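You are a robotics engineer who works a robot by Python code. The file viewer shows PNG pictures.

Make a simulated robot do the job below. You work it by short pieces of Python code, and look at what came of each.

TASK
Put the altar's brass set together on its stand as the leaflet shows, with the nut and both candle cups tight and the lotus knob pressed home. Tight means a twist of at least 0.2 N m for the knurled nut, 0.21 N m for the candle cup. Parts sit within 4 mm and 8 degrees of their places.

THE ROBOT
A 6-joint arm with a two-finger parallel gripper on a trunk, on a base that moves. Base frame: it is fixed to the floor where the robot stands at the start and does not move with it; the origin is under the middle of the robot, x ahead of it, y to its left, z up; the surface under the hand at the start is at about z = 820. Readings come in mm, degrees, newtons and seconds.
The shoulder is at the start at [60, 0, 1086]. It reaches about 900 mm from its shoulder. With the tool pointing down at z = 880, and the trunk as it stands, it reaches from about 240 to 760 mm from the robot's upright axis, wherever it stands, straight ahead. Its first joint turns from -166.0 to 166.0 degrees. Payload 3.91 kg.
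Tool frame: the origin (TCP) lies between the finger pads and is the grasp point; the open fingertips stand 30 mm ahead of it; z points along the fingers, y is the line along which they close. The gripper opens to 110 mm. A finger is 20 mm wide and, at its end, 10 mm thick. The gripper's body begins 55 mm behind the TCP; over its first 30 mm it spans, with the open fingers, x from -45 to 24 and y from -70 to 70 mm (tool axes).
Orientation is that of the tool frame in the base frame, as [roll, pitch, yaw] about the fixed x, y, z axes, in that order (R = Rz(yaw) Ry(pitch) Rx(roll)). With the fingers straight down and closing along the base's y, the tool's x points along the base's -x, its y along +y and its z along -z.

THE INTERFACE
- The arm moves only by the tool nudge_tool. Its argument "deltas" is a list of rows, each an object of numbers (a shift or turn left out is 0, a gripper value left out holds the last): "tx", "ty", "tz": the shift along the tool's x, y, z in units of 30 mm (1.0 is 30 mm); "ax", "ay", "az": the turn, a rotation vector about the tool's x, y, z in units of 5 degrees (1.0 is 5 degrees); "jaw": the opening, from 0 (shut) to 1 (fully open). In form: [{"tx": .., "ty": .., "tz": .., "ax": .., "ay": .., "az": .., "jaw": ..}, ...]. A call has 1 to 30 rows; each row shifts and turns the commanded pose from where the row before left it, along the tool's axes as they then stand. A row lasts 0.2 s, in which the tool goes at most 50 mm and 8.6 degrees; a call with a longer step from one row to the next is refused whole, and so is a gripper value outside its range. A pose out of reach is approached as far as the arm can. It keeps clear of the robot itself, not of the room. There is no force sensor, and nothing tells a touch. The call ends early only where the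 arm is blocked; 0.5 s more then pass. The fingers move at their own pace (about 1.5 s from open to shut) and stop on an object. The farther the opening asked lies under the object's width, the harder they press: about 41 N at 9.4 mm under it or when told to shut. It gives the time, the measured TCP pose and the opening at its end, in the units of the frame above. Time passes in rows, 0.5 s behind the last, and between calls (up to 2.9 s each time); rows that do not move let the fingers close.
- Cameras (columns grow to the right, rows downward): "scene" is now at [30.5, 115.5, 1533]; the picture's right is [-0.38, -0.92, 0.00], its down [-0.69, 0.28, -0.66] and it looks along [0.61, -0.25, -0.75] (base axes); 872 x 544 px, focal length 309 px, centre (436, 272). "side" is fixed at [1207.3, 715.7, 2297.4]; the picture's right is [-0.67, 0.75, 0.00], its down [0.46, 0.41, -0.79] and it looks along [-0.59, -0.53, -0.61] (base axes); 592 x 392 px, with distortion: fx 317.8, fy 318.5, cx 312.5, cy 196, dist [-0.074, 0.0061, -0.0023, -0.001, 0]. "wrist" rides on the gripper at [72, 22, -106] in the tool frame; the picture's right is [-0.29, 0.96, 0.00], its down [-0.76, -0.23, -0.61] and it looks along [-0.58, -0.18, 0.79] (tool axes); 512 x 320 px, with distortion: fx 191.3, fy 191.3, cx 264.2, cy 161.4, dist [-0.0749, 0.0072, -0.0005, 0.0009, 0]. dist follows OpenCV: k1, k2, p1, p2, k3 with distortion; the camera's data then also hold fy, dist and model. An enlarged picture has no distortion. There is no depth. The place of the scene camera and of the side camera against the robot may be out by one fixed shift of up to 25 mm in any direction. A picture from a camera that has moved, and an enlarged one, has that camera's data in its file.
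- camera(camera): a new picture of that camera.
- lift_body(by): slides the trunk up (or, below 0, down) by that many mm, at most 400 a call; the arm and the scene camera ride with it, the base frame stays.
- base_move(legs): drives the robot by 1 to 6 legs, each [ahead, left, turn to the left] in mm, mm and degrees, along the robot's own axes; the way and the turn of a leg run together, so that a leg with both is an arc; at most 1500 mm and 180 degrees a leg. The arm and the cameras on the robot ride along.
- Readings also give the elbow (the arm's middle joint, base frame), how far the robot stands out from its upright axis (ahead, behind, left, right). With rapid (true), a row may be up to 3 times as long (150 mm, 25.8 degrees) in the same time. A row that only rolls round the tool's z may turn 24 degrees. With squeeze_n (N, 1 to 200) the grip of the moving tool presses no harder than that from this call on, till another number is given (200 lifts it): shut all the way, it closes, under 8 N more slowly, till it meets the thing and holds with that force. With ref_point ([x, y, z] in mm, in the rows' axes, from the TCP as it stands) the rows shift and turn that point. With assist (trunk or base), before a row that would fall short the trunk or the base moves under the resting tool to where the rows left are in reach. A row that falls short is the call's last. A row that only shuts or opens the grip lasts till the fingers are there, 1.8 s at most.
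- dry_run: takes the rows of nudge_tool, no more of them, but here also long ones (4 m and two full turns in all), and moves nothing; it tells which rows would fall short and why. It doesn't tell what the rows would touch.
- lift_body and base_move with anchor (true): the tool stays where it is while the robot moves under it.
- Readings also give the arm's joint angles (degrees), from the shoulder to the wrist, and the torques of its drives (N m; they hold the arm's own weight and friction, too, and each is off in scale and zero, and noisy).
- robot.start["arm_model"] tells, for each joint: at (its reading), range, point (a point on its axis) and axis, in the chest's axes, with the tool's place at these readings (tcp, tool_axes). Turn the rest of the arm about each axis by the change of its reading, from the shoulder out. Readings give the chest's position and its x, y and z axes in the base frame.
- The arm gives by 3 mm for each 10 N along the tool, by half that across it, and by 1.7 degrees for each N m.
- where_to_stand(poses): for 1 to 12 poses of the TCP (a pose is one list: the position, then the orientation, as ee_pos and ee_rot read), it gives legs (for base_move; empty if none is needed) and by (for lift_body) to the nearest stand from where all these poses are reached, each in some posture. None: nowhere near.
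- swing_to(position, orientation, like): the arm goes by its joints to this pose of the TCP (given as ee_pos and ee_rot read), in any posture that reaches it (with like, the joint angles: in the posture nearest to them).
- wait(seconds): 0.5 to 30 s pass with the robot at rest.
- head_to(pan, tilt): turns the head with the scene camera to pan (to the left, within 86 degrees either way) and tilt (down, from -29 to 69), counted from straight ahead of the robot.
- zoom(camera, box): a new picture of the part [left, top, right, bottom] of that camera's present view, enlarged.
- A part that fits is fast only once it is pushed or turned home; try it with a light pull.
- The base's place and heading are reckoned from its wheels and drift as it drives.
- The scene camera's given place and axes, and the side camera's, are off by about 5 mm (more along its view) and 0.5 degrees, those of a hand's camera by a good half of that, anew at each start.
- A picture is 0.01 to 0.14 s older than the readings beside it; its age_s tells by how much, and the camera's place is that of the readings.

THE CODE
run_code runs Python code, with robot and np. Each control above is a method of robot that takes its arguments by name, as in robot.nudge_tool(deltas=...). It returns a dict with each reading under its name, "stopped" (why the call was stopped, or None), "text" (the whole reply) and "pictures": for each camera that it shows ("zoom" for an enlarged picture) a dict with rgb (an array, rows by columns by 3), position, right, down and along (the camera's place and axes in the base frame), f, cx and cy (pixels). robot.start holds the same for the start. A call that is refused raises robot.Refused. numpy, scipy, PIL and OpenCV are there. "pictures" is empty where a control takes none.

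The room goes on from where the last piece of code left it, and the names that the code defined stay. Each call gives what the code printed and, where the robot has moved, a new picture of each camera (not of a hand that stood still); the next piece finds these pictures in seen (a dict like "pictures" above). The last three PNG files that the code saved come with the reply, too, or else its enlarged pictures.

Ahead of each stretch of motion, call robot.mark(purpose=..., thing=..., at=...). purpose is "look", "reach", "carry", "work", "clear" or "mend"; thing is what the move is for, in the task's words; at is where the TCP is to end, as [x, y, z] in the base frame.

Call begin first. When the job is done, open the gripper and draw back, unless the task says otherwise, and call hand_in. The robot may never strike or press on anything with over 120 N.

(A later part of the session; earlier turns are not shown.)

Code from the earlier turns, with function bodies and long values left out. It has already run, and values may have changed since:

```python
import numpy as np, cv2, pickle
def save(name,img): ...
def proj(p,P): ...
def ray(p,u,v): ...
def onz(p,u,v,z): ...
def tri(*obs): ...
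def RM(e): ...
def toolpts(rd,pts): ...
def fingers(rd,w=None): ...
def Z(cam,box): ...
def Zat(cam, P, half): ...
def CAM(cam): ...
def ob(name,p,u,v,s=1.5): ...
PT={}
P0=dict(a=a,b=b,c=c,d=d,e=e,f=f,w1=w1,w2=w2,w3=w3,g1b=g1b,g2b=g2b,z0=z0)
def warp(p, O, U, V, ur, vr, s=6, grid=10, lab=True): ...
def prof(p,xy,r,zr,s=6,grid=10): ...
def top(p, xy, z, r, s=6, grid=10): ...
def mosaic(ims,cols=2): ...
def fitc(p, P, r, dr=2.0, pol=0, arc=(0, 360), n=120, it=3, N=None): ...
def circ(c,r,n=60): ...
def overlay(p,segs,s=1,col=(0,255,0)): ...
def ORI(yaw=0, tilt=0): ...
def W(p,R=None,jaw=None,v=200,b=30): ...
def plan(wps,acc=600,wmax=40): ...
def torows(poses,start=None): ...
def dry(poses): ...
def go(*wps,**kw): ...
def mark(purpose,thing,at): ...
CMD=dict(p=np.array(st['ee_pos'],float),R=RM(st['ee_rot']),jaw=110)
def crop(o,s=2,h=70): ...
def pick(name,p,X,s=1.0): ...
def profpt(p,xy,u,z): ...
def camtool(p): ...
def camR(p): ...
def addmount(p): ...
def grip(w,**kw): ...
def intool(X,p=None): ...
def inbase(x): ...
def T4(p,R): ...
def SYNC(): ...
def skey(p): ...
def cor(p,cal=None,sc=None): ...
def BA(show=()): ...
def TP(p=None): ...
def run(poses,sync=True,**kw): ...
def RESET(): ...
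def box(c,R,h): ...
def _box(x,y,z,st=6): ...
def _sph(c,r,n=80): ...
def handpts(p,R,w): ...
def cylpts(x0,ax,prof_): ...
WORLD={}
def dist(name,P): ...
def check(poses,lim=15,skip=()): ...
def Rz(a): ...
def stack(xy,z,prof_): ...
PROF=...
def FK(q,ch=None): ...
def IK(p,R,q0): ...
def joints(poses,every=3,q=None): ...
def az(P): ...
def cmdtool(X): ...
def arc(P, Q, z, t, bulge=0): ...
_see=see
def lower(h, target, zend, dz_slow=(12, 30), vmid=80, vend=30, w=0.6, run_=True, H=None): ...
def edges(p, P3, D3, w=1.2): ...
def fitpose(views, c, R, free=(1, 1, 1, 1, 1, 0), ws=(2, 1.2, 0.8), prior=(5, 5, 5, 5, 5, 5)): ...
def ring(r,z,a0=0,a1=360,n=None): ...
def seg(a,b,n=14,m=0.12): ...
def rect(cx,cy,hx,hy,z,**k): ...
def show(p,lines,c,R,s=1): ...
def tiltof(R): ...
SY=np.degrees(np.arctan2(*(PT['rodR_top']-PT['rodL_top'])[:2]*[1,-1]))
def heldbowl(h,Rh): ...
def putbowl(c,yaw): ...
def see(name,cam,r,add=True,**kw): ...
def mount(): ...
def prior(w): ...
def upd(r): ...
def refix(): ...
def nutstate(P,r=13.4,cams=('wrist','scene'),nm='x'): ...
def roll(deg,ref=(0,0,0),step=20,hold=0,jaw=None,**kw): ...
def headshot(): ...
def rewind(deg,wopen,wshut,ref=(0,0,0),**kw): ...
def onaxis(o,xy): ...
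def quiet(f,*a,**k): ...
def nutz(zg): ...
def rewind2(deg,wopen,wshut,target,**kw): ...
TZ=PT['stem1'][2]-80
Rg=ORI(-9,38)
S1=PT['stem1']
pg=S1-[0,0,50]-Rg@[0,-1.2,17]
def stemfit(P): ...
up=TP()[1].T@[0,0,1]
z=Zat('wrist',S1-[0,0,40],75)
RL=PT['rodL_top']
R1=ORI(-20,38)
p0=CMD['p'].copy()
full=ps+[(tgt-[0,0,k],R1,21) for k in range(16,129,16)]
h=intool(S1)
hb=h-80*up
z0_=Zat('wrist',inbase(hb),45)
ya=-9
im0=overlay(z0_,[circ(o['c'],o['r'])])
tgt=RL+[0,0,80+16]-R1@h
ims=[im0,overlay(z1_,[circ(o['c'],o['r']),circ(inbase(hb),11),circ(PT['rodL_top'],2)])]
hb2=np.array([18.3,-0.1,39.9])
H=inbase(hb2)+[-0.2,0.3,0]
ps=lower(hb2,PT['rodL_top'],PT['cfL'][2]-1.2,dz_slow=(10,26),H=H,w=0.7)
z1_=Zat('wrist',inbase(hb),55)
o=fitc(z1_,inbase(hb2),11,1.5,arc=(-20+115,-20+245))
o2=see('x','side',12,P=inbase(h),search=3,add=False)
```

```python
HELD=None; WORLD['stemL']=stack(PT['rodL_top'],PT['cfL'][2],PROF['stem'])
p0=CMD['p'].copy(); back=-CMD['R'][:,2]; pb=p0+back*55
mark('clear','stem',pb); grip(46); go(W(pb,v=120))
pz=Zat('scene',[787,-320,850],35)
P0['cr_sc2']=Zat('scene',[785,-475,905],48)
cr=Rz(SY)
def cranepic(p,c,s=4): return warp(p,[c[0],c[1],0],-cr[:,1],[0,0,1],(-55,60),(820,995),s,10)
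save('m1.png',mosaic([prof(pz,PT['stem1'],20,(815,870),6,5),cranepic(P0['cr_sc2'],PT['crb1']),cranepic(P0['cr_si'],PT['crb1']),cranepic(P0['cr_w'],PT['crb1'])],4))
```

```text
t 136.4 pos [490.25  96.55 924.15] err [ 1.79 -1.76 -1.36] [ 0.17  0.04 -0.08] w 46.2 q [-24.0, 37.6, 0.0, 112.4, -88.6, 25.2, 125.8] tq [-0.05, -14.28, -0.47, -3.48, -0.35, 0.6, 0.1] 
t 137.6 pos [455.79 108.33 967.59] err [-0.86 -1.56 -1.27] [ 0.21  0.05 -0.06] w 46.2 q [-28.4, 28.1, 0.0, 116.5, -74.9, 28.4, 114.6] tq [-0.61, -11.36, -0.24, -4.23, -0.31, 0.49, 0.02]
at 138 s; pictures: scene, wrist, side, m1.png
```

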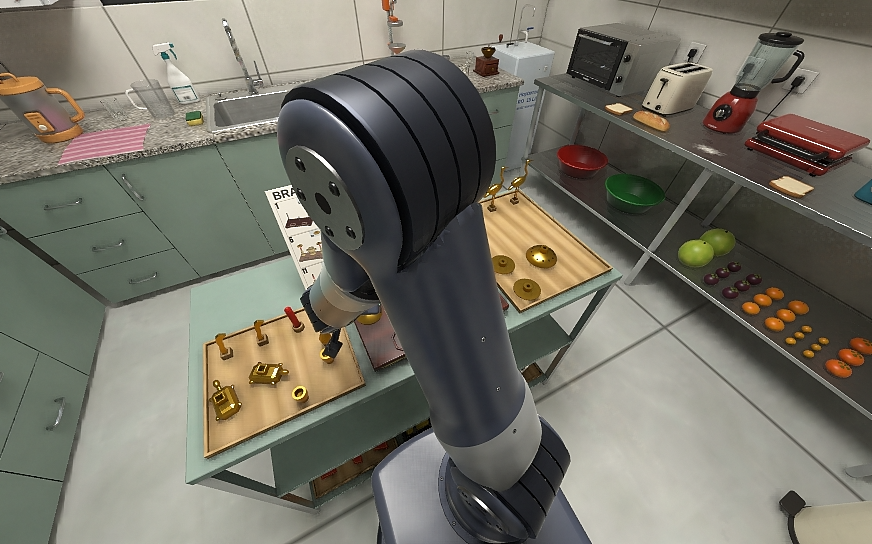

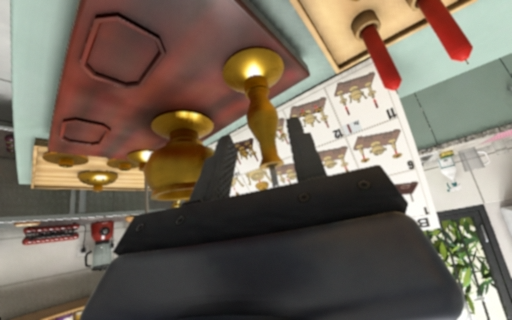

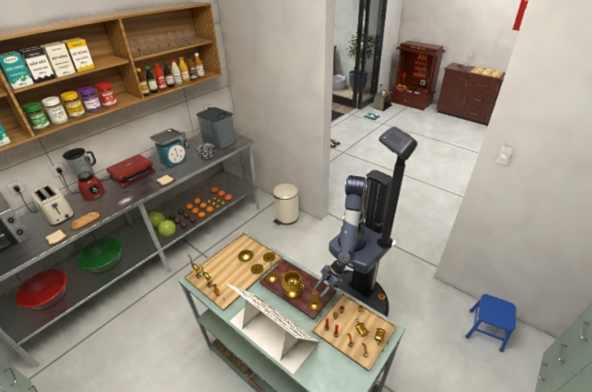

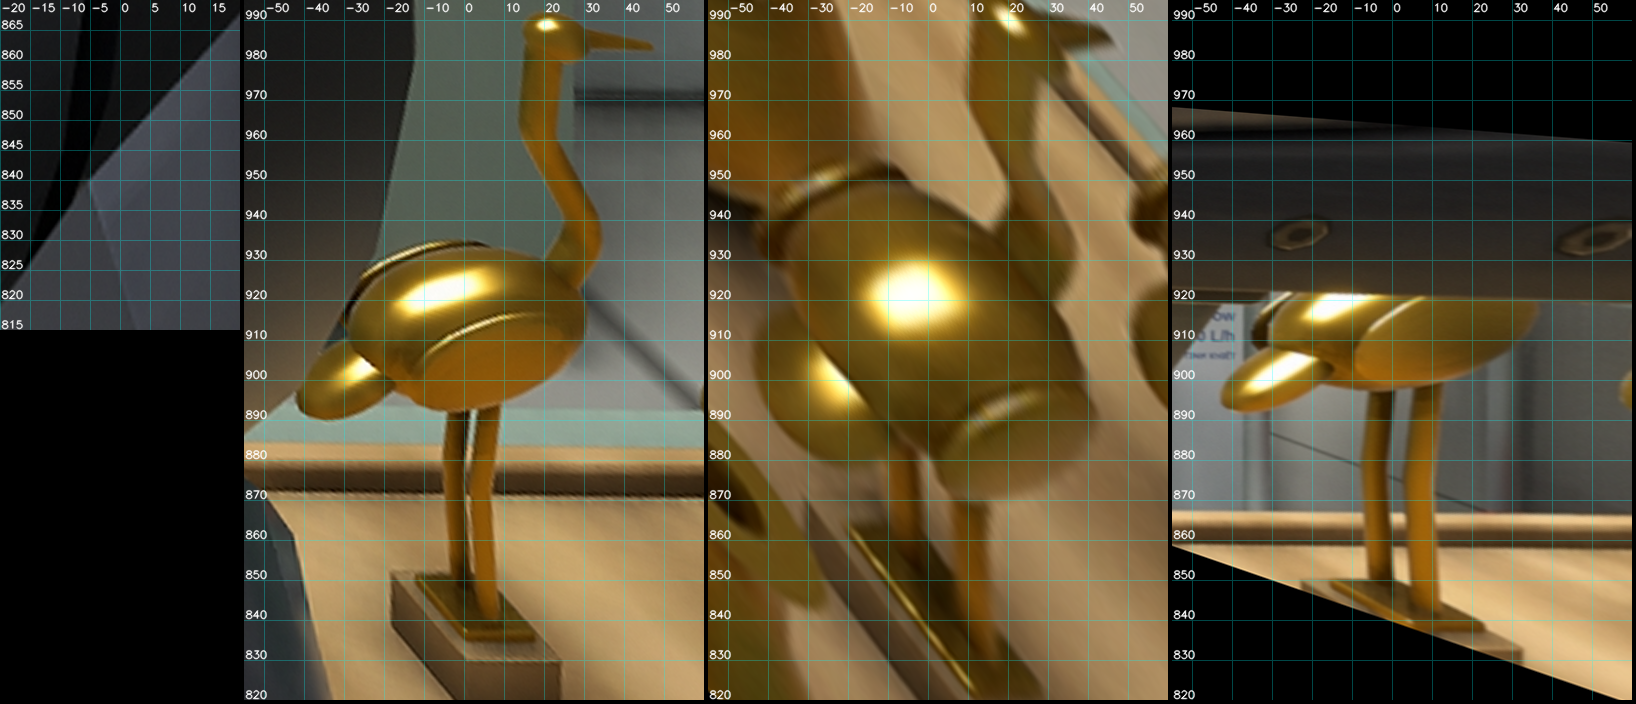

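```python
for k in '12':
    c=PT['crb'+k]; bx=lambda u,z,h_:('b',np.array([c[0],c[1],0])-cr[:,1]*u+[0,0,z],cr,np.array(h_,float))
    WORLD['crane'+k]=[bx(0,914,[14,31,18]),bx(-32,900,[6,11,9]),bx(24,955,[5,11,36]),bx(31,985,[6,17,7]),bx(2,870,[8,4,30]),bx(2,836,[12,12,8])]
o=see('stemL','wrist',5.5,P=[*PT['rodL_top'][:2],PT['cfL'][2]+80],search=3,add=False)
S2=PT['stem2']; Rg=ORI(-25,38); pg=S2-[0,0,50]-Rg@[0,-0.8,17]; fw=Rg[:,2]
ps=plan([W(pb+back*35+[-8,0,45],b=30),W([470,-60,1075],b=50),W([600,-255,1065],Rg,b=60),W(pg-fw*80+[0,0,25],Rg,43,b=40),W(pg-fw*40,v=150,b=15),W(pg,v=70)])
check(ps,20); joints(ps,0); mark('reach','stem',pg); run(ps)
z=Zat('wrist',S2-[0,-25,55],75); print(intool(S2-[0,0,50]))
z0_=Zat('wrist',S2-[0,0,80],45); o=fitc(z0_,S2-[0,0,80],11,2.5,arc=(-25+115,-25+245)); print(o,S2)
save('m1.png',mosaic([prof(z,S2,75,(815,900),5),overlay(z0_,[circ(o['c'],o['r'])])]))
```

```text
stemL wrist [497.36  94.2  963.8 ] off [-0.14 -0.15 -0.2 ] r 5.48 good 0.88 
clearance (of 23 rows): {('finger', 'stemL'): (19.6, 0), ('finger', 'stem2'): (4.8, 21), ('finger', 'crane1'): (10.7, 22), ('finger', 'tray'): (15.0, 22)}
min [-31.   9.  23. -71.  20.  -1.] max [ 26.  83. 118.   1.  35. 111.] step [ 8.  7.  9.  9.  4. 14.]
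t 143.1 pos [ 781.83 -343.33  872.26] err [ 1.53 -0.73  0.67] [ 0.14 -0.27 -0.01] w 43.8 q [25.7, 83.2, 0.0, 23.4, 1.2, 35.1, -1.4] tq [-0.02, -26.64, -0.17, -7.82, -0.12, -0.47, 0.09] 
[ 1.8  -0.85 16.47]
{'c': array([ 789.27, -346.96,  828.19]), 'r': 11.06, 'good': 0.95, 'uv': array([260.48, 160.05])} [ 789.45 -347.75  908.19]
at 143 s; pictures: scene, wrist, side, m1.png
```

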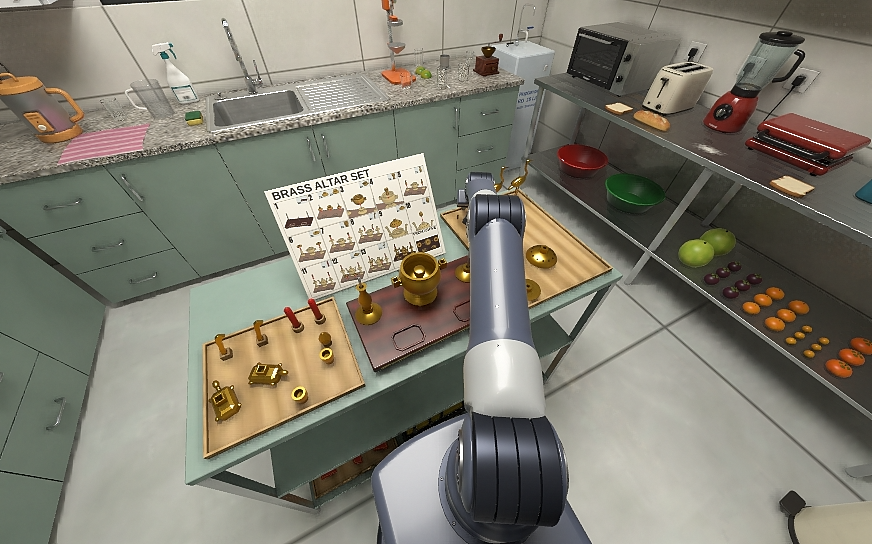

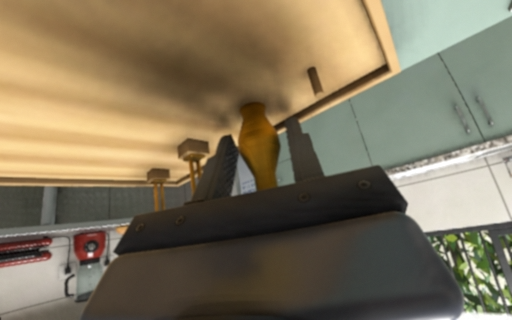

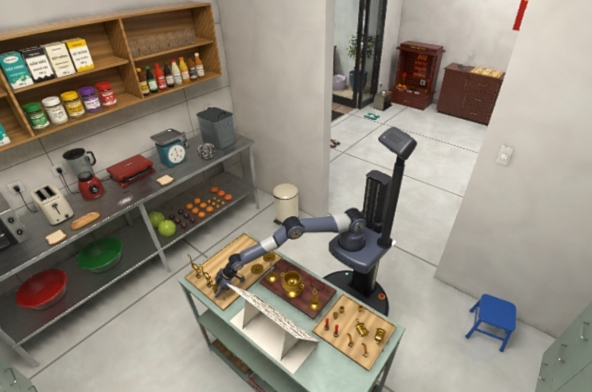

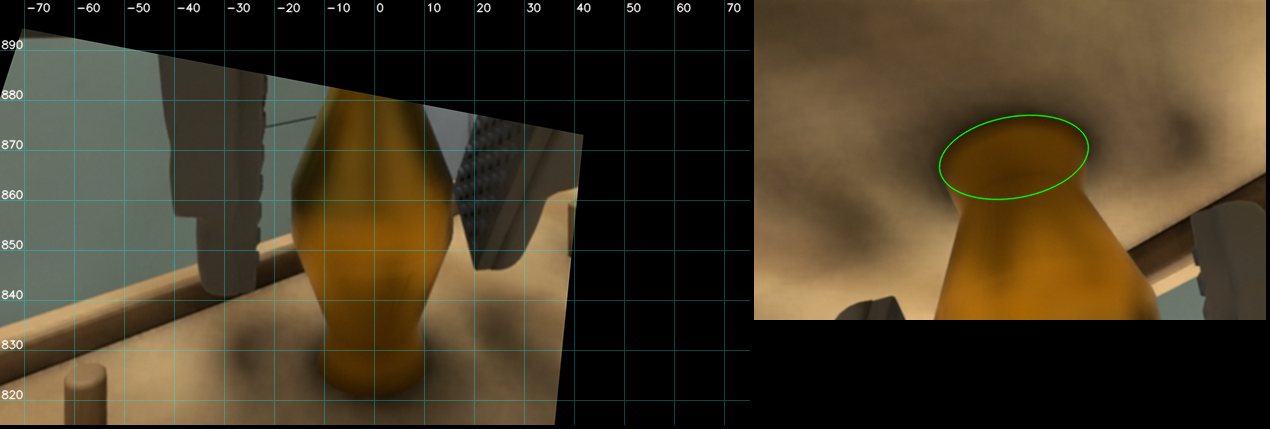

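```python
grip(21)
z0_=Zat('wrist',S2-[0,0,80],45); o=fitc(z0_,S2-[0,0,80],11,2.5,arc=(-25+115,-25+245)); hb=intool(o['c']); up=TP()[1].T@[0,0,1]; print(o,hb); hb[1]=0; h=hb+80*up
HELD=cylpts(h,-up,[(12,0),(8,15),(16,45),(16,56),(11,80)]); del WORLD['stem2']
RR=PT['rodR_top']; R1=ORI(7,38); tgt=RR+[0,0,16]-R1@hb; p0=CMD['p'].copy()
ps=plan([W(p0+[0,0,45],v=80,b=15),W([690,-300,1030],b=50),W(tgt+[35,-25,35],R1,b=30),W(tgt+[0,0,15],b=10),W(tgt,v=70)])
full=ps+[(tgt-[0,0,k],R1,21) for k in range(16,129,16)]
check(full,20); joints(full,0)
mark('carry','stem',tgt-[0,0,128]); run(ps)
z1_=Zat('wrist',inbase(hb),45); o1=fitc(z1_,inbase(hb),11,2,arc=(7+115,7+245)); print(o1,intool(o1['c']),hb)
ims=[overlay(z1_,[circ(o1['c'],o1['r']),circ(PT['rodR_top'],2)])]
o=see('rodR_top','wrist',2,search=2.5,mingood=0.7,rtol=0.2); ims.append(crop(o))
o=see('cfR','wrist',5.5,search=2.5,mingood=0.7)
o2=see('x','side',5.5,P=inbase(h),search=3,add=False); ims.append(crop(o2))
save('m1.png',mosaic(ims,4)); BA(['rodR_top']); SYNC(); print(inbase(hb),inbase(h))
```

```text
t 143.9 pos [ 781.6  -343.17  872.07] err [ 1.21 -0.49  0.33] [ 0.18 -0.21  0.01] w 29.2 q [25.7, 83.2, 0.0, 23.4, 1.1, 35.3, -1.3] tq [-0.32, -26.51, -0.04, -8.32, -0.03, -0.59, 0.03] 
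{'c': array([ 789.11, -346.57,  828.19]), 'r': 11.13, 'good': 0.87, 'uv': array([262.09, 158.42])} [20.62 -0.1  39.61]
clearance (of 23 rows): {('finger', 'crane1'): (7.5, 1), ('held', 'tray'): (10.7, 0), ('held', 'rodR'): (3.3, 20), ('finger', 'rodR'): (10.6, 17), ('body', 'rodR'): (4.4, 22), ('held', 'cfR'): (0.5, 22), ('finger', 'cfR'): (14.9, 22)}
min [  26.   25.   24.    1.   24. -111.] max [ 33.  82. 102.  78.  39.  -1.] step [ 2.  7. 10. 10.  4. 15.]
t 147.4 pos [ 515.6  -198.68 1055.26] err [-0.08 -1.01 -0.53] [ 0.2   0.19 -0.13] w 29.2 q [33.0, 25.5, 0.0, 97.8, 44.5, 34.4, -72.4] tq [-0.44, -14.5, -0.61, -7.28, 0.53, -0.26, -0.03] 
{'c': array([ 523.31, -197.62, 1011.34]), 'r': 11.0, 'good': 0.97, 'uv': array([256.92, 162.19])} [20.8  -0.04 39.47] [20.62  0.   39.61]
rodR_top wrist [ 523.37 -196.37  995.33] off [-0.39  0.31 -0.56] r 1.99 good 0.91 
cfR wrist [ 523.47 -196.2   883.71] off [-1.02 -0.09 -0.66] r 5.49 good 0.88 
x side [ 523.42 -198.1  1092.14] off [-0.53 -0.65  0.8 ] r 5.4 good 0.74 
rodR_top [ 523.7  -196.65  995.86] sd [0.26 0.31 0.43] 
stop [-0.22 -0.24  0.5  -0.06 -0.03 -0.06]
[ 523.92 -197.74 1011.79] [ 524.26 -197.65 1091.79]
at 147 s; pictures: scene, wrist, side, m1.png
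```

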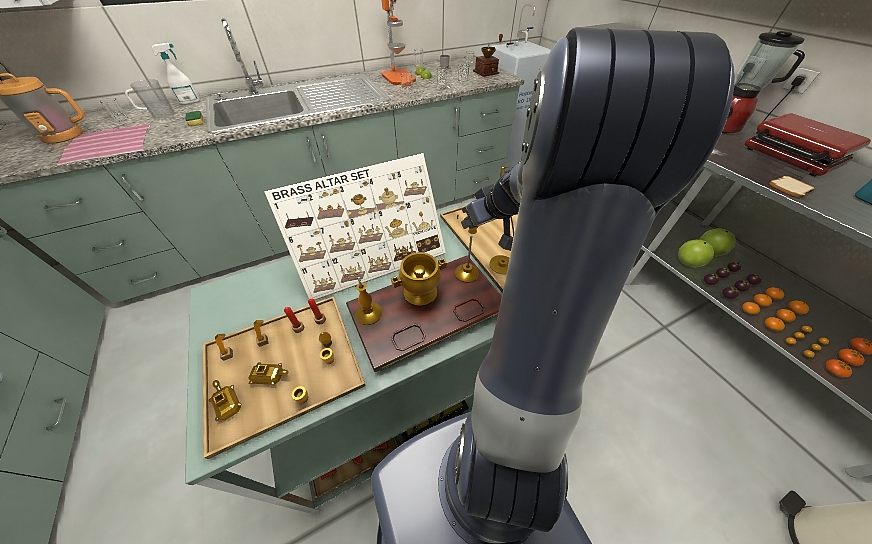

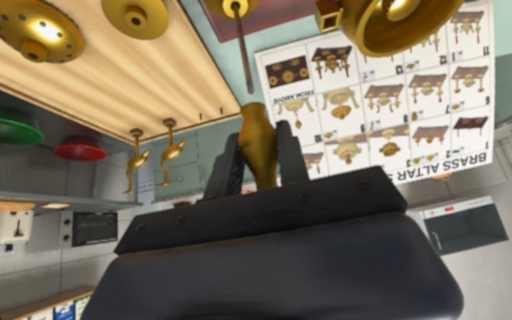

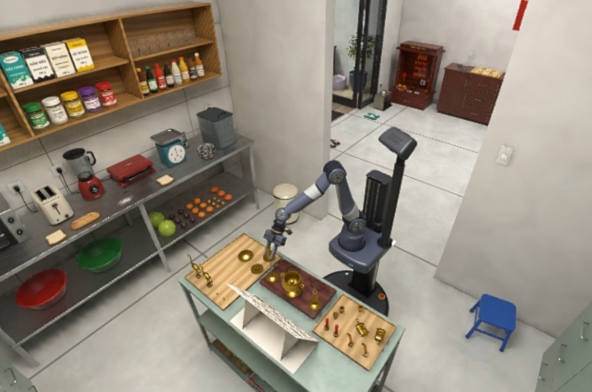

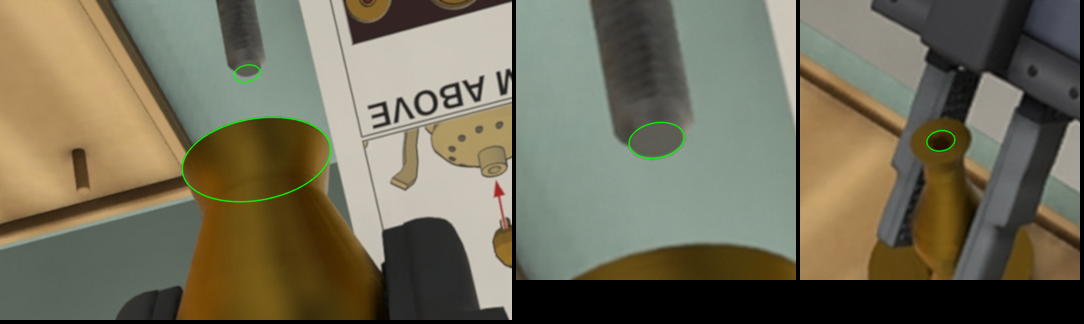

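```python
hb2=intool(inbase(hb)+[-0.2,0,0])
ps=lower(hb2,PT['rodR_top'],PT['cfR'][2]-1.0,dz_slow=(10,26),w=0.8)
z1_=Zat('wrist',inbase(hb),55); o=fitc(z1_,inbase(hb2),11,1.5,arc=(7+115,7+245)); print(o,intool(o['c']),hb2)
o2=see('x','side',12,P=inbase(h),search=3,add=False)
assert abs(o['c'][2]-PT['cfR'][2])<2 and np.linalg.norm(intool(o['c'])-hb2)<2
HELD=None; WORLD['stemR']=stack(PT['rodR_top'],PT['cfR'][2],PROF['stem'])
p0=CMD['p'].copy(); back=-CMD['R'][:,2]; pb=p0+back*55
mark('clear','stem',pb); grip(46); go(W(pb,v=120))
PT['stemR']=np.array([*PT['rodR_top'][:2],PT['cfR'][2]+80]); o=see('stemR','wrist',5.5,search=3); o3=see('stemR','side',12,search=3)
pz=Zat('wrist',PT['pan1']-[0,0,8],60)
save('m1.png',mosaic([z1_['rgb'],o3['p']['rgb'],prof(pz,PT['pan1'],45,(815,860),6,5)],3))
```

```text
shift [0.02 0.9  0.  ] down 129.04220184075086
clearance (of 12 rows): {('held', 'rodR'): (2.6, 11), ('body', 'rodR'): (3.4, 11), ('held', 'cfR'): (-0.5, 11)}
t 150.3 pos [ 516.33 -196.86  927.07] err [ 0.63 -0.01  0.34] [ 0.05 -0.17 -0.1 ] w 29.2 q [32.8, 41.5, 0.0, 102.5, 78.9, 23.8, -111.0] tq [0.17, -13.63, -0.45, -3.17, -0.14, 0.3, 0.08] 
{'c': array([ 524.09, -195.91,  883.19]), 'r': 10.9, 'good': 0.96, 'uv': array([256.9 , 162.29])} [20.97 -0.02 39.33] [20.77  0.02 39.48]
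x side [ 523.17 -195.82  964.05] off [-1.28 -0.28  0.86] r 11.89 good 0.77 
t 150.8 pos [ 515.65 -196.84  925.5 ] err [-0.06  0.01 -1.23] [ 0.09 -0.18 -0.13] w 46.2 q [32.8, 41.7, 0.0, 102.6, 79.4, 23.7, -111.5] tq [0.01, -15.2, -0.5, -4.86, 0.05, 0.41, 0.11] 
t 152.1 pos [ 481.54 -201.85  970.33] err [-0.56 -0.87  0.27] [ 0.06 -0.1  -0.11] w 46.2 q [36.3, 32.9, 0.0, 106.9, 68.8, 27.1, -102.9] tq [-0.25, -14.2, -0.4, -5.37, 0.16, 0.24, 0.13] 
stemR wrist [ 523.69 -195.83  963.69] off [-0.01  0.82 -0.13] r 5.44 good 0.77 
stemR side [ 522.95 -196.02  963.78] off [-0.75  0.63 -0.04] r 11.92 good 0.8
at 152 s; pictures: scene, wrist, side, m1.png
```

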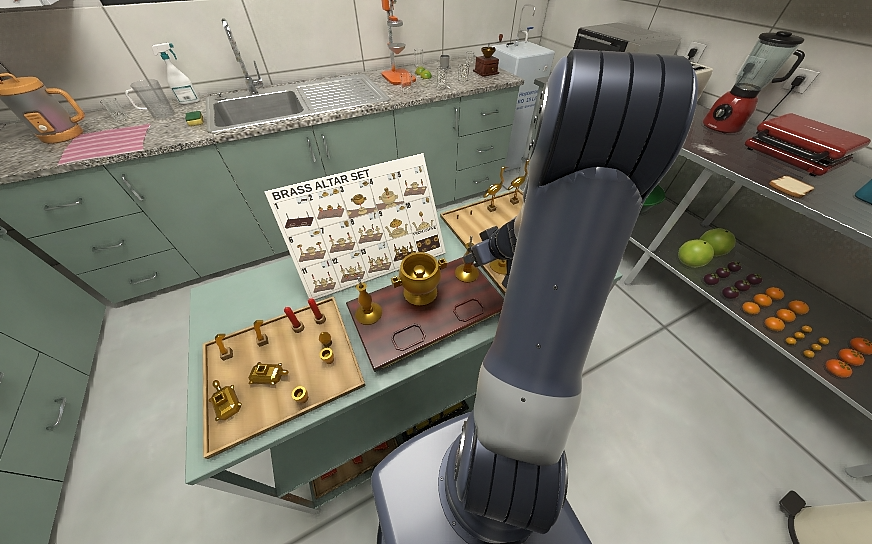

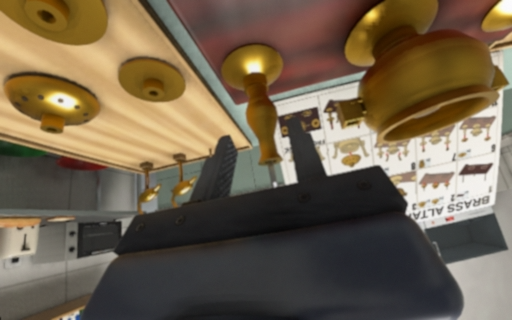

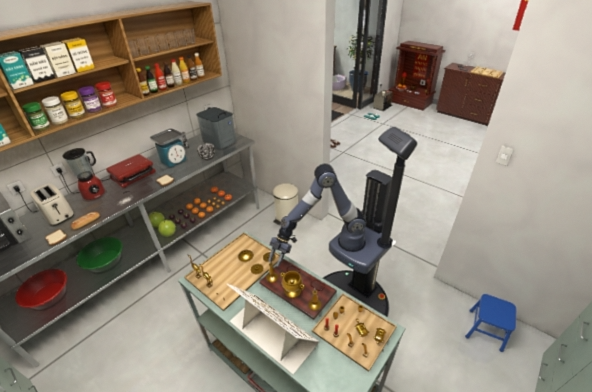

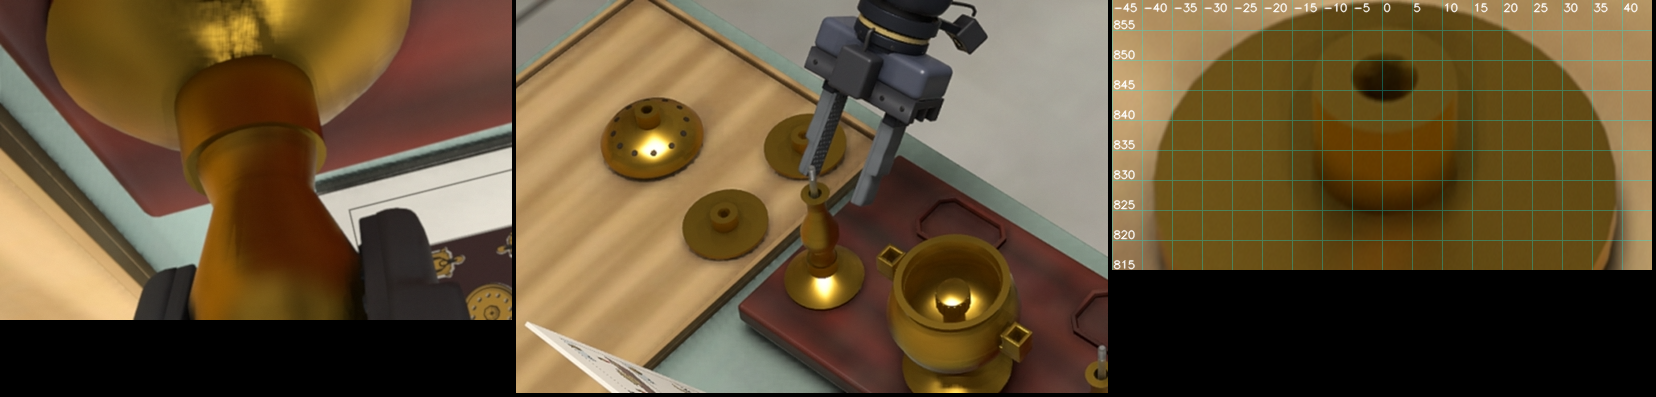

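```python
o=see('pan1','wrist',5.5,search=3); BA(['pan1','pan2','stemR']); SYNC()
PROF['pan']=[(38,0,7),(12,7,20)]
for k in('pan1','pan2'): WORLD[k]=stack(PT[k],TZ,PROF['pan'])
P1=PT['pan1']; Rg=ORI(-8,0); pg=P1+[0,0,19.0]
ps=plan([W(pb+back*22+[0,-12,0],b=15),W(pg+[-45,5,85],ORI(-3,14),b=35),W(pg+[0,0,35],Rg,42,v=150,b=15),W(pg,v=60)])
check(ps,20); joints(ps,0); mark('reach','drip pan',pg); run(ps)
o=see('pan1','wrist',5.5,search=3); print(intool(o['near'])); save('m1.png',o['p']['rgb'])
```

```text
pan1 wrist [ 531.55 -320.04  847.51] off [-0.6  -0.11 -0.58] r 5.51 good 0.96 
pan1 [ 532.14 -320.02  847.92] sd [0.31 0.34 0.47] 
pan2 [ 423.64 -334.94  847.92] sd [0.31 0.38 0.49] 
stemR [ 523.24 -195.73  964.24] sd [0.51 0.38 0.51] 
stop [-0.24 -0.09  0.08  0.   -0.05 -0.  ]
clearance (of 11 rows): {('finger', 'stemR'): (16.7, 0), ('finger', 'pan1'): (1.9, 10), ('finger', 'tray'): (10.1, 10)}
min [  34.   32.   62.   -0.   28. -101.] max [ 40.  62. 107.  66.  59. -26.] step [ 2.  6.  8. 17.  7. 18.]
t 154.6 pos [ 531.83 -320.06  865.73] err [-0.32 -0.04 -1.19] [0.18 0.08 0.23] w 42.7 q [34.2, 61.9, 0.0, 61.9, 0.2, 56.1, -26.5] tq [-0.03, -21.93, -0.36, -6.62, -0.03, 0.12, 0.12] 
pan1 wrist [ 530.92 -320.28  847.32] off [-1.22 -0.26 -0.6 ] r 5.52 good 0.8 
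[ 0.83 -0.4  18.41]
at 155 s; pictures: scene, wrist, side, m1.png
```

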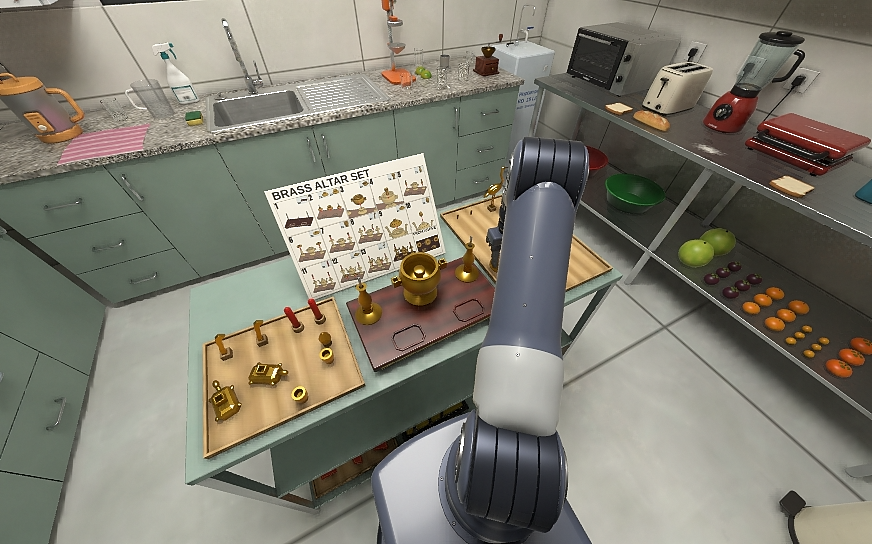

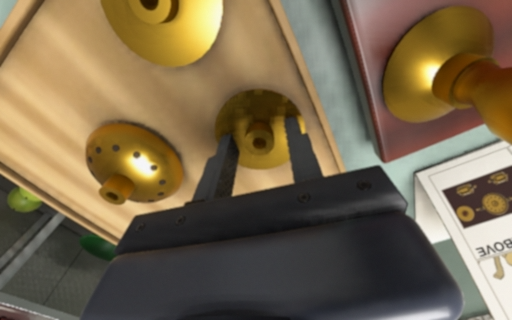

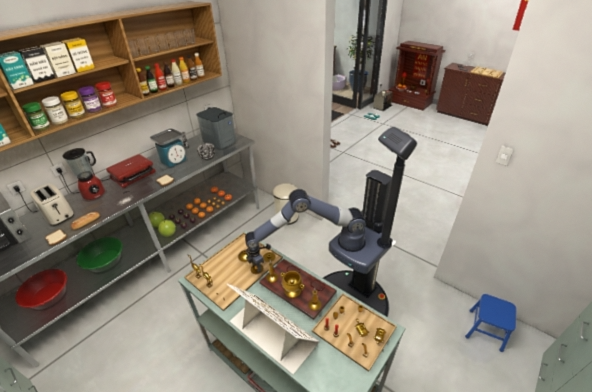

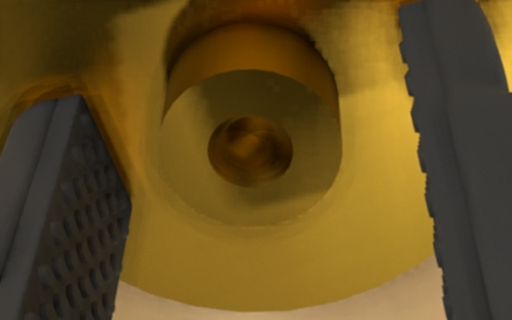

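```python
def panfit(P):
    o=_see('x','wrist',5.5,P=P,search=2.5,add=False,mingood=0.3); P=onz(cor(o['p']),*o['uv'],P[2])
    pw=Zat('wrist',P-[0,0,6],70); y=np.degrees(np.arctan2(-TP()[1][1,0],-TP()[1][0,0]))
    L=[ring(5.5,0),ring(12,0,y+120,y+240),ring(12,0,y-50,y+50),ring(38,-13,y+110,y+250),ring(38,-13,y-20,y+20)]
    c,R,g=fitpose([(pw,L)],P,np.eye(3),ws=(1.5,1,0.7),prior=(2,2,1,1.5,1.5,1)); print('pan',c,tiltof(R)[0],g,'in tool',intool(c)); return c,R,show(pw,L,c,R)
grip(13)
c_,R_,im0=panfit(PT['pan1']); h=intool(c_); up=TP()[1].T@[0,0,1]
HELD=cylpts(h,-up,[(12,0),(38,13),(38,17),(25,20),(12,20)]); del WORLD['pan1']
RR=PT['rodR_top']; R1=ORI(-8,0); tgt=RR+[0,0,20+14]-R1@h; p0=CMD['p'].copy()
ps=plan([W(p0+[0,0,90],v=150,b=30),W(tgt+[3,-75,28],b=35),W(tgt+[0,0,22],R1,b=15),W(tgt,v=70)])
check(ps,20); mark('carry','drip pan',tgt-[0,0,46]); run(ps)
c_,R_,im1=panfit(inbase(h))
ims=[im0,im1]
for cam in ('side','scene'):
    o2=see('x',cam,38,P=c_-[0,0,13],search=3,add=False,mingood=0.3); ims.append(crop(o2,1,120))
for n,r in (('cfR',13),('bowl_p',40),('pan2',5.5),('lid',5.4)):
    o=see(n,'wrist',r,search=2.5,mingood=0.7,rtol=0.2,half=70 if r>20 else None)
BA(); SYNC(); save('m1.png',mosaic(ims,4)); print(inbase(h),PT['rodR_top'])
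```

```text
t 155.4 pos [ 531.72 -319.89  866.13] err [-0.42  0.16 -0.71] [0.18 0.09 0.22] w 21.9 q [34.2, 61.9, 0.0, 61.9, 0.2, 56.3, -26.5] tq [0.04, -21.59, -0.64, -6.45, -0.2, 0.25, 0.06] 
x wrist [ 531.26 -319.8   847.37] off [-0.88  0.22 -0.55] r 5.54 good 0.74 
pan [ 531.41 -319.92  847.17] [-0.06 -0.4 ] 0.88 in tool [ 0.26 -0.12 18.96]
clearance (of 11 rows): {('held', 'tray'): (12.0, 0), ('held', 'rodR'): (16.3, 10)}
t 158.1 pos [ 524.23 -196.81 1048.37] err [ 0.25 -0.21 -0.35] [0.18 0.02 0.26] w 21.9 q [23.1, 37.3, 0.0, 72.1, 0.2, 70.7, -15.4] tq [-0.33, -18.43, -0.69, -7.16, -0.09, 0.11, 0.11] 
x wrist [ 523.93 -196.76 1029.38] off [-0.02  0.07 -0.03] r 5.56 good 0.93 
pan [ 523.86 -196.79 1029.51] [-0.05 -0.53] 0.85 in tool [ 0.35 -0.09 18.86]
x side [ 523.45 -197.13 1016.97] off [-0.41 -0.34  0.47] r 37.9 good 0.65 
x scene [ 524.13 -197.27 1017.08] off [ 0.27 -0.49  0.57] r 38.11 good 0.8 
cfR wrist [ 526.18 -197.4   884.37] off [ 1.9  -0.94  0.64] r 13.44 good 0.48 BAD
   not used
bowl_p wrist [509.8  -51.71 961.49] off [-0.57 -0.   -0.17] r 39.73 good 0.85 
pan2 wrist [ 422.7  -334.76  847.91] off [-0.93  0.18 -0.01] r 5.49 good 1.0 
lid wrist [ 511.85 -445.9   873.5 ] off [-0.64  0.29 -0.43] r 5.28 good 0.91 
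stop [ 0.07 -0.29  0.25  0.   -0.01  0.03]
[ 524.29 -196.88 1029.64] [ 523.61 -196.72  995.93]
at 158 s; pictures: scene, wrist, side, m1.png
```

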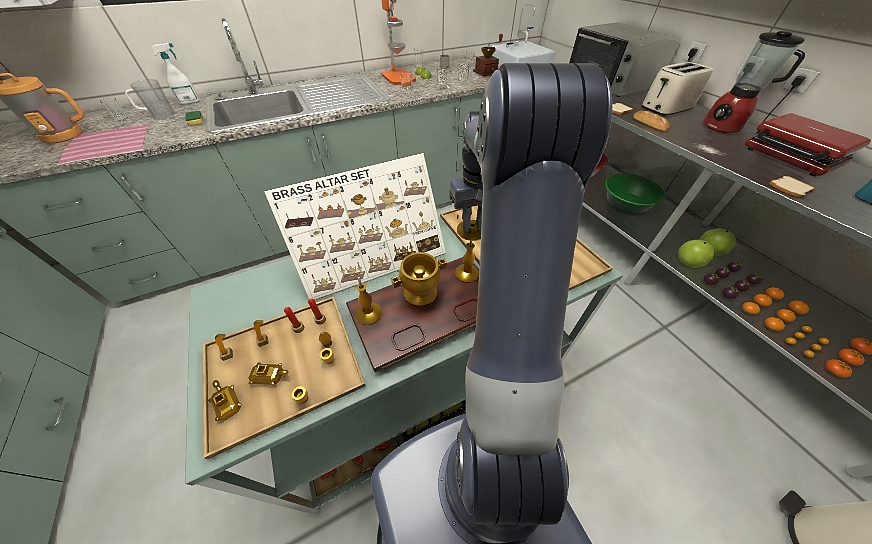

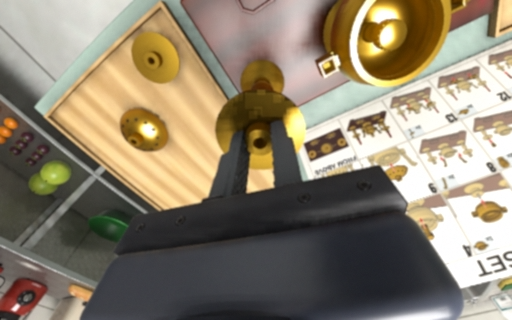

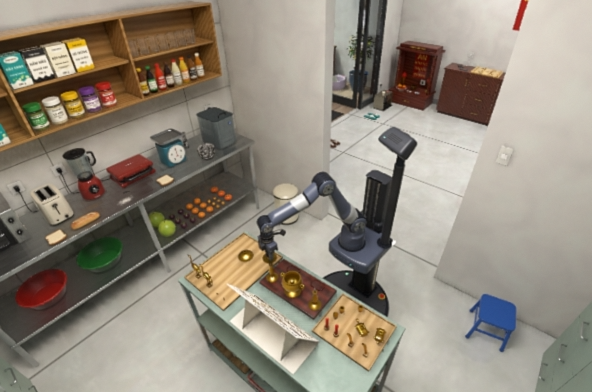

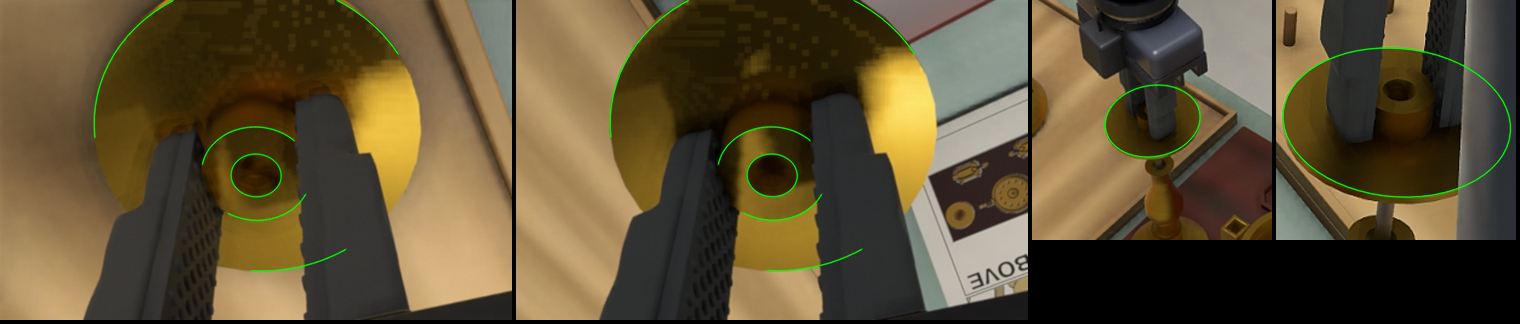

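```python
ZS=PT['stemR'][2]
ps=lower(h,PT['rodR_top']+[0,0.4,0],ZS+20-0.8,dz_slow=(9,24),w=0.8)
pw=Zat('wrist',inbase(h),60); print(inbase(h))
o=_see('x','wrist',12,P=inbase(h),search=2,add=False,arc=(110,230)); print(intool(o['near']),h)
assert np.linalg.norm(intool(o['near'])-h)<2
HELD=None; WORLD['panR']=stack(PT['rodR_top'],ZS,PROF['pan'])
p0=CMD['p'].copy(); pb=p0+[0,0,38]
mark('clear','drip pan',pb); grip(42); go(W(pb,v=120))
PT['panR']=np.array([*PT['rodR_top'][:2],ZS+20]); o=see('panR','wrist',5.5,search=2.5); o3=see('panR','side',12,search=2.5); o=see('rodR_top','wrist',2,search=2)
pw2=Zat('wrist',PT['panR'],60)
P2=PT['pan2']; Rg=ORI(-12,0); pg=P2+[0,0,19.3]
ps=plan([W(pb+[-45,-60,12],b=30),W(pg+[12,10,110],Rg,b=35),W(pg+[0,0,35],v=150,b=15),W(pg,v=60)])
check(ps,20); mark('reach','drip pan',pg); run(ps)
o=see('pan2','wrist',5.5,search=3); print(intool(o['near'])); save('m1.png',mosaic([pw['rgb'],pw2['rgb'],o['p']['rgb']],3))
```

```text
shift [-0.57  0.54  0.  ] down 46.063247805084416
clearance (of 7 rows): {('held', 'rodR'): (7.5, 6), ('finger', 'rodR'): (6.4, 3), ('held', 'stemR'): (-0.2, 6)}
t 159.8 pos [ 523.86 -195.95 1002.87] err [0.43 0.2  0.3 ] [0.14 0.03 0.28] w 21.9 q [23.0, 40.5, 0.0, 75.4, 0.2, 64.1, -15.3] tq [-0.41, -18.24, -0.04, -6.85, -0.03, 0.26, 0.08] 
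[ 523.58 -195.98  983.92]
x wrist [ 523.83 -196.06  984.08] off [ 0.26 -0.08  0.16] r 12.23 good 0.78 
[-0.   -0.17 18.79] [ 0.26 -0.12 18.96]
t 160.6 pos [ 523.52 -195.84 1003.19] err [0.09 0.31 0.61] [0.05 0.09 0.27] w 41.8 q [23.0, 40.5, 0.0, 75.4, 0.1, 64.2, -15.2] tq [0.26, -17.4, -0.27, -6.74, -0.02, 0.17, 0.03] 
t 161.6 pos [ 523.71 -196.25 1040.58] err [ 0.28 -0.1   0.01] [0.11 0.07 0.25] w 41.8 q [23.0, 37.6, 0.0, 72.9, 0.1, 69.4, -15.3] tq [-0.06, -17.94, -0.42, -7.21, -0.12, 0.28, 0.06] 
panR wrist [ 523.62 -196.17  984.3 ] off [ 0.02  0.55 -0.11] r 5.5 good 0.87 
panR side [ 522.46 -195.68  984.3 ] off [-1.15  1.04 -0.12] r 12.35 good 0.57 BAD
   not used
rodR_top wrist [ 524.   -196.82  996.14] off [ 0.39 -0.1   0.21] r 2.13 good 0.81 
clearance (of 12 rows): {('finger', 'rodR'): (19.4, 1), ('finger', 'pan2'): (2.4, 11), ('finger', 'tray'): (10.7, 11)}
t 164.3 pos [ 424.29 -334.95  867.67] err [ 0.96 -0.02  0.21] [0.28 0.15 0.11] w 41.8 q [42.7, 53.3, 0.0, 80.7, 0.2, 46.2, -31.0] tq [-0.12, -19.89, -0.24, -5.15, -0.09, 0.14, 0.11] 
pan2 wrist [ 423.18 -334.46  847.93] off [-0.16  0.47 -0.23] r 5.54 good 0.8 
[ 1.12  0.17 19.75]
at 164 s; pictures: scene, wrist, side, m1.png
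```

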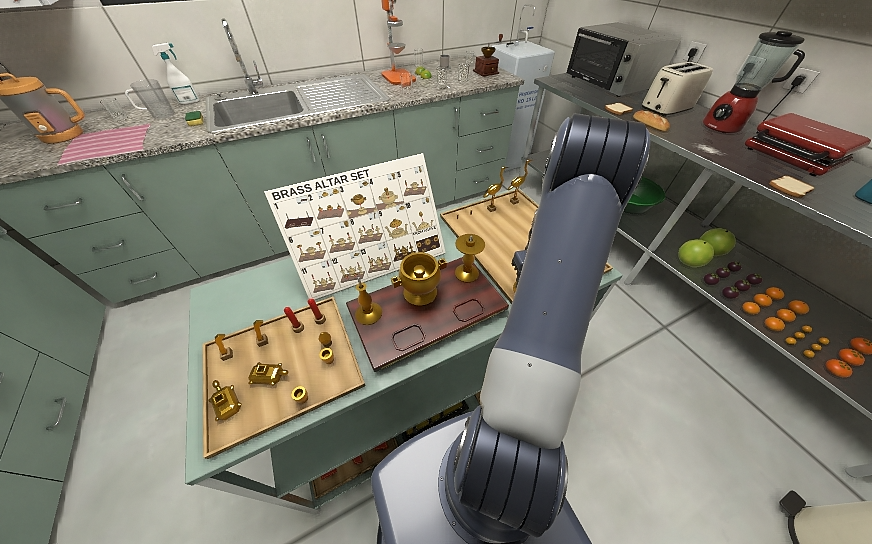

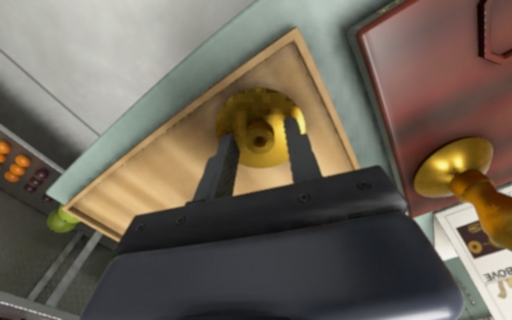

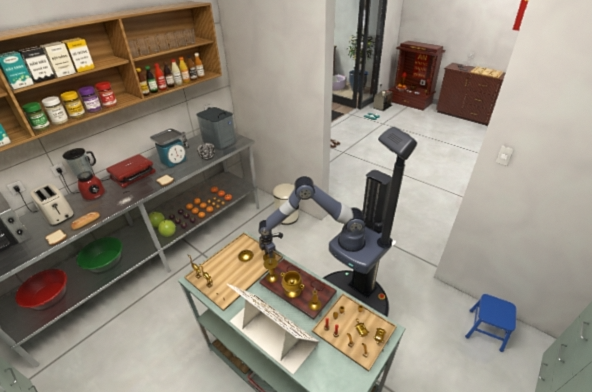

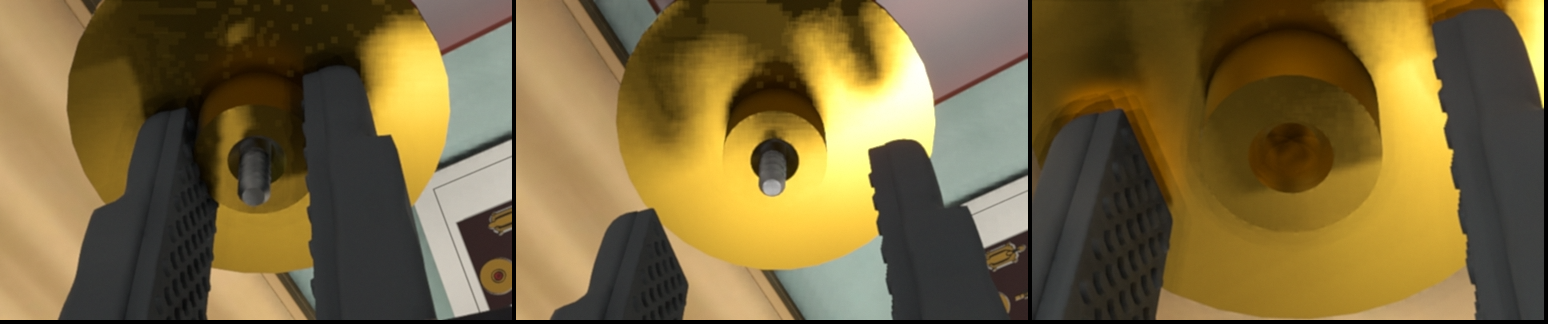

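```python
grip(13)
c_,R_,im0=panfit(PT['pan2']); h=intool(c_); up=TP()[1].T@[0,0,1]
HELD=cylpts(h,-up,[(12,0),(38,13),(38,17),(25,20),(12,20)]); del WORLD['pan2']
RL=PT['rodL_top']; R1=ORI(10,0); tgt=RL+[0,0,20+14]-R1@h; p0=CMD['p'].copy()
ps=plan([W(p0+[0,0,70],v=150,b=35),W([435,-200,1040],b=60),W(tgt+[-12,-70,26],R1,b=35),W(tgt+[0,0,20],R1,b=15),W(tgt,v=70)])
check(ps,20); mark('carry','drip pan',tgt-[0,0,46]); run(ps)
c_,R_,im1=panfit(inbase(h))
ims=[im1]
for cam in ('side','scene'):
    o2=see('x',cam,38,P=c_-[0,0,13],search=3,add=False,mingood=0.3); ims.append(crop(o2,1,120))
for n,r in (('bowl_p',40),('cup1',9.4),('cup2',9.4)):
    o=see(n,'wrist',r,search=2.5,mingood=0.7,rtol=0.2,half=70 if r>20 else None)
BA(['cup1','cup2']); SYNC(); save('m1.png',mosaic(ims,4)); print(inbase(h),PT['rodL_top'])
```

```text
t 165.1 pos [ 423.93 -335.04  867.46] err [ 0.54 -0.03  0.02] [0.35 0.13 0.1 ] w 22.0 q [42.8, 53.3, 0.0, 80.7, 0.2, 46.2, -31.1] tq [0.33, -19.03, -0.19, -5.14, 0.0, 0.15, -0.02] 
x wrist [ 423.2  -334.78  848.04] off [-0.13  0.15 -0.12] r 5.52 good 0.73 
pan [ 423.06 -334.69  848.21] [ 0.36 -0.16] 0.76 in tool [ 0.85  0.06 19.26]
clearance (of 17 rows): {('held', 'tray'): (12.5, 0), ('held', 'rodL'): (16.2, 16)}
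t 169.7 pos [ 498.61   93.74 1049.99] err [ 0.29 -0.62  0.77] [ 0.06 -0.18 -0.09] w 22.0 q [-12.1, 29.1, 0.0, 84.7, -0.1, 65.9, 2.2] tq [0.31, -14.76, -0.21, -7.95, 0.04, 0.25, -0.03] 
x wrist [ 497.82   93.69 1030.72] off [-0.    0.02 -0.  ] r 5.57 good 1.0 
pan [ 497.87   93.63 1030.61] [-0.2   0.34] 0.94 in tool [ 0.8   0.   19.37]
x side [ 497.58   95.27 1016.98] off [-0.3   1.64 -0.63] r 38.27 good 0.62 
x scene [ 497.66   94.53 1017.38] off [-0.22  0.9  -0.24] r 38.14 good 0.8 
bowl_p wrist [510.37 -51.78 961.9 ] off [ 0.04 -0.05  0.06] r 39.77 good 0.99 
cup1 wrist [425.48 212.12 861.42] off [ 0.58 -0.62 -0.21] r 9.33 good 1.0 
cup2 wrist [354.66 279.67 861.56] off [-1.95 -0.86 -0.08] r 9.39 good 0.42 BAD
   not used
cup1 [425.17 212.6  861.41] sd [0.42 0.38 0.64] 
cup2 [356.87 280.43 861.42] sd [0.49 0.44 0.65] 
stop [-0.58 -0.61  0.67  0.    0.    0.01]
[ 497.66   93.93 1030.92] [497.53  94.21 995.91]
at 170 s; pictures: scene, wrist, side, m1.png
```

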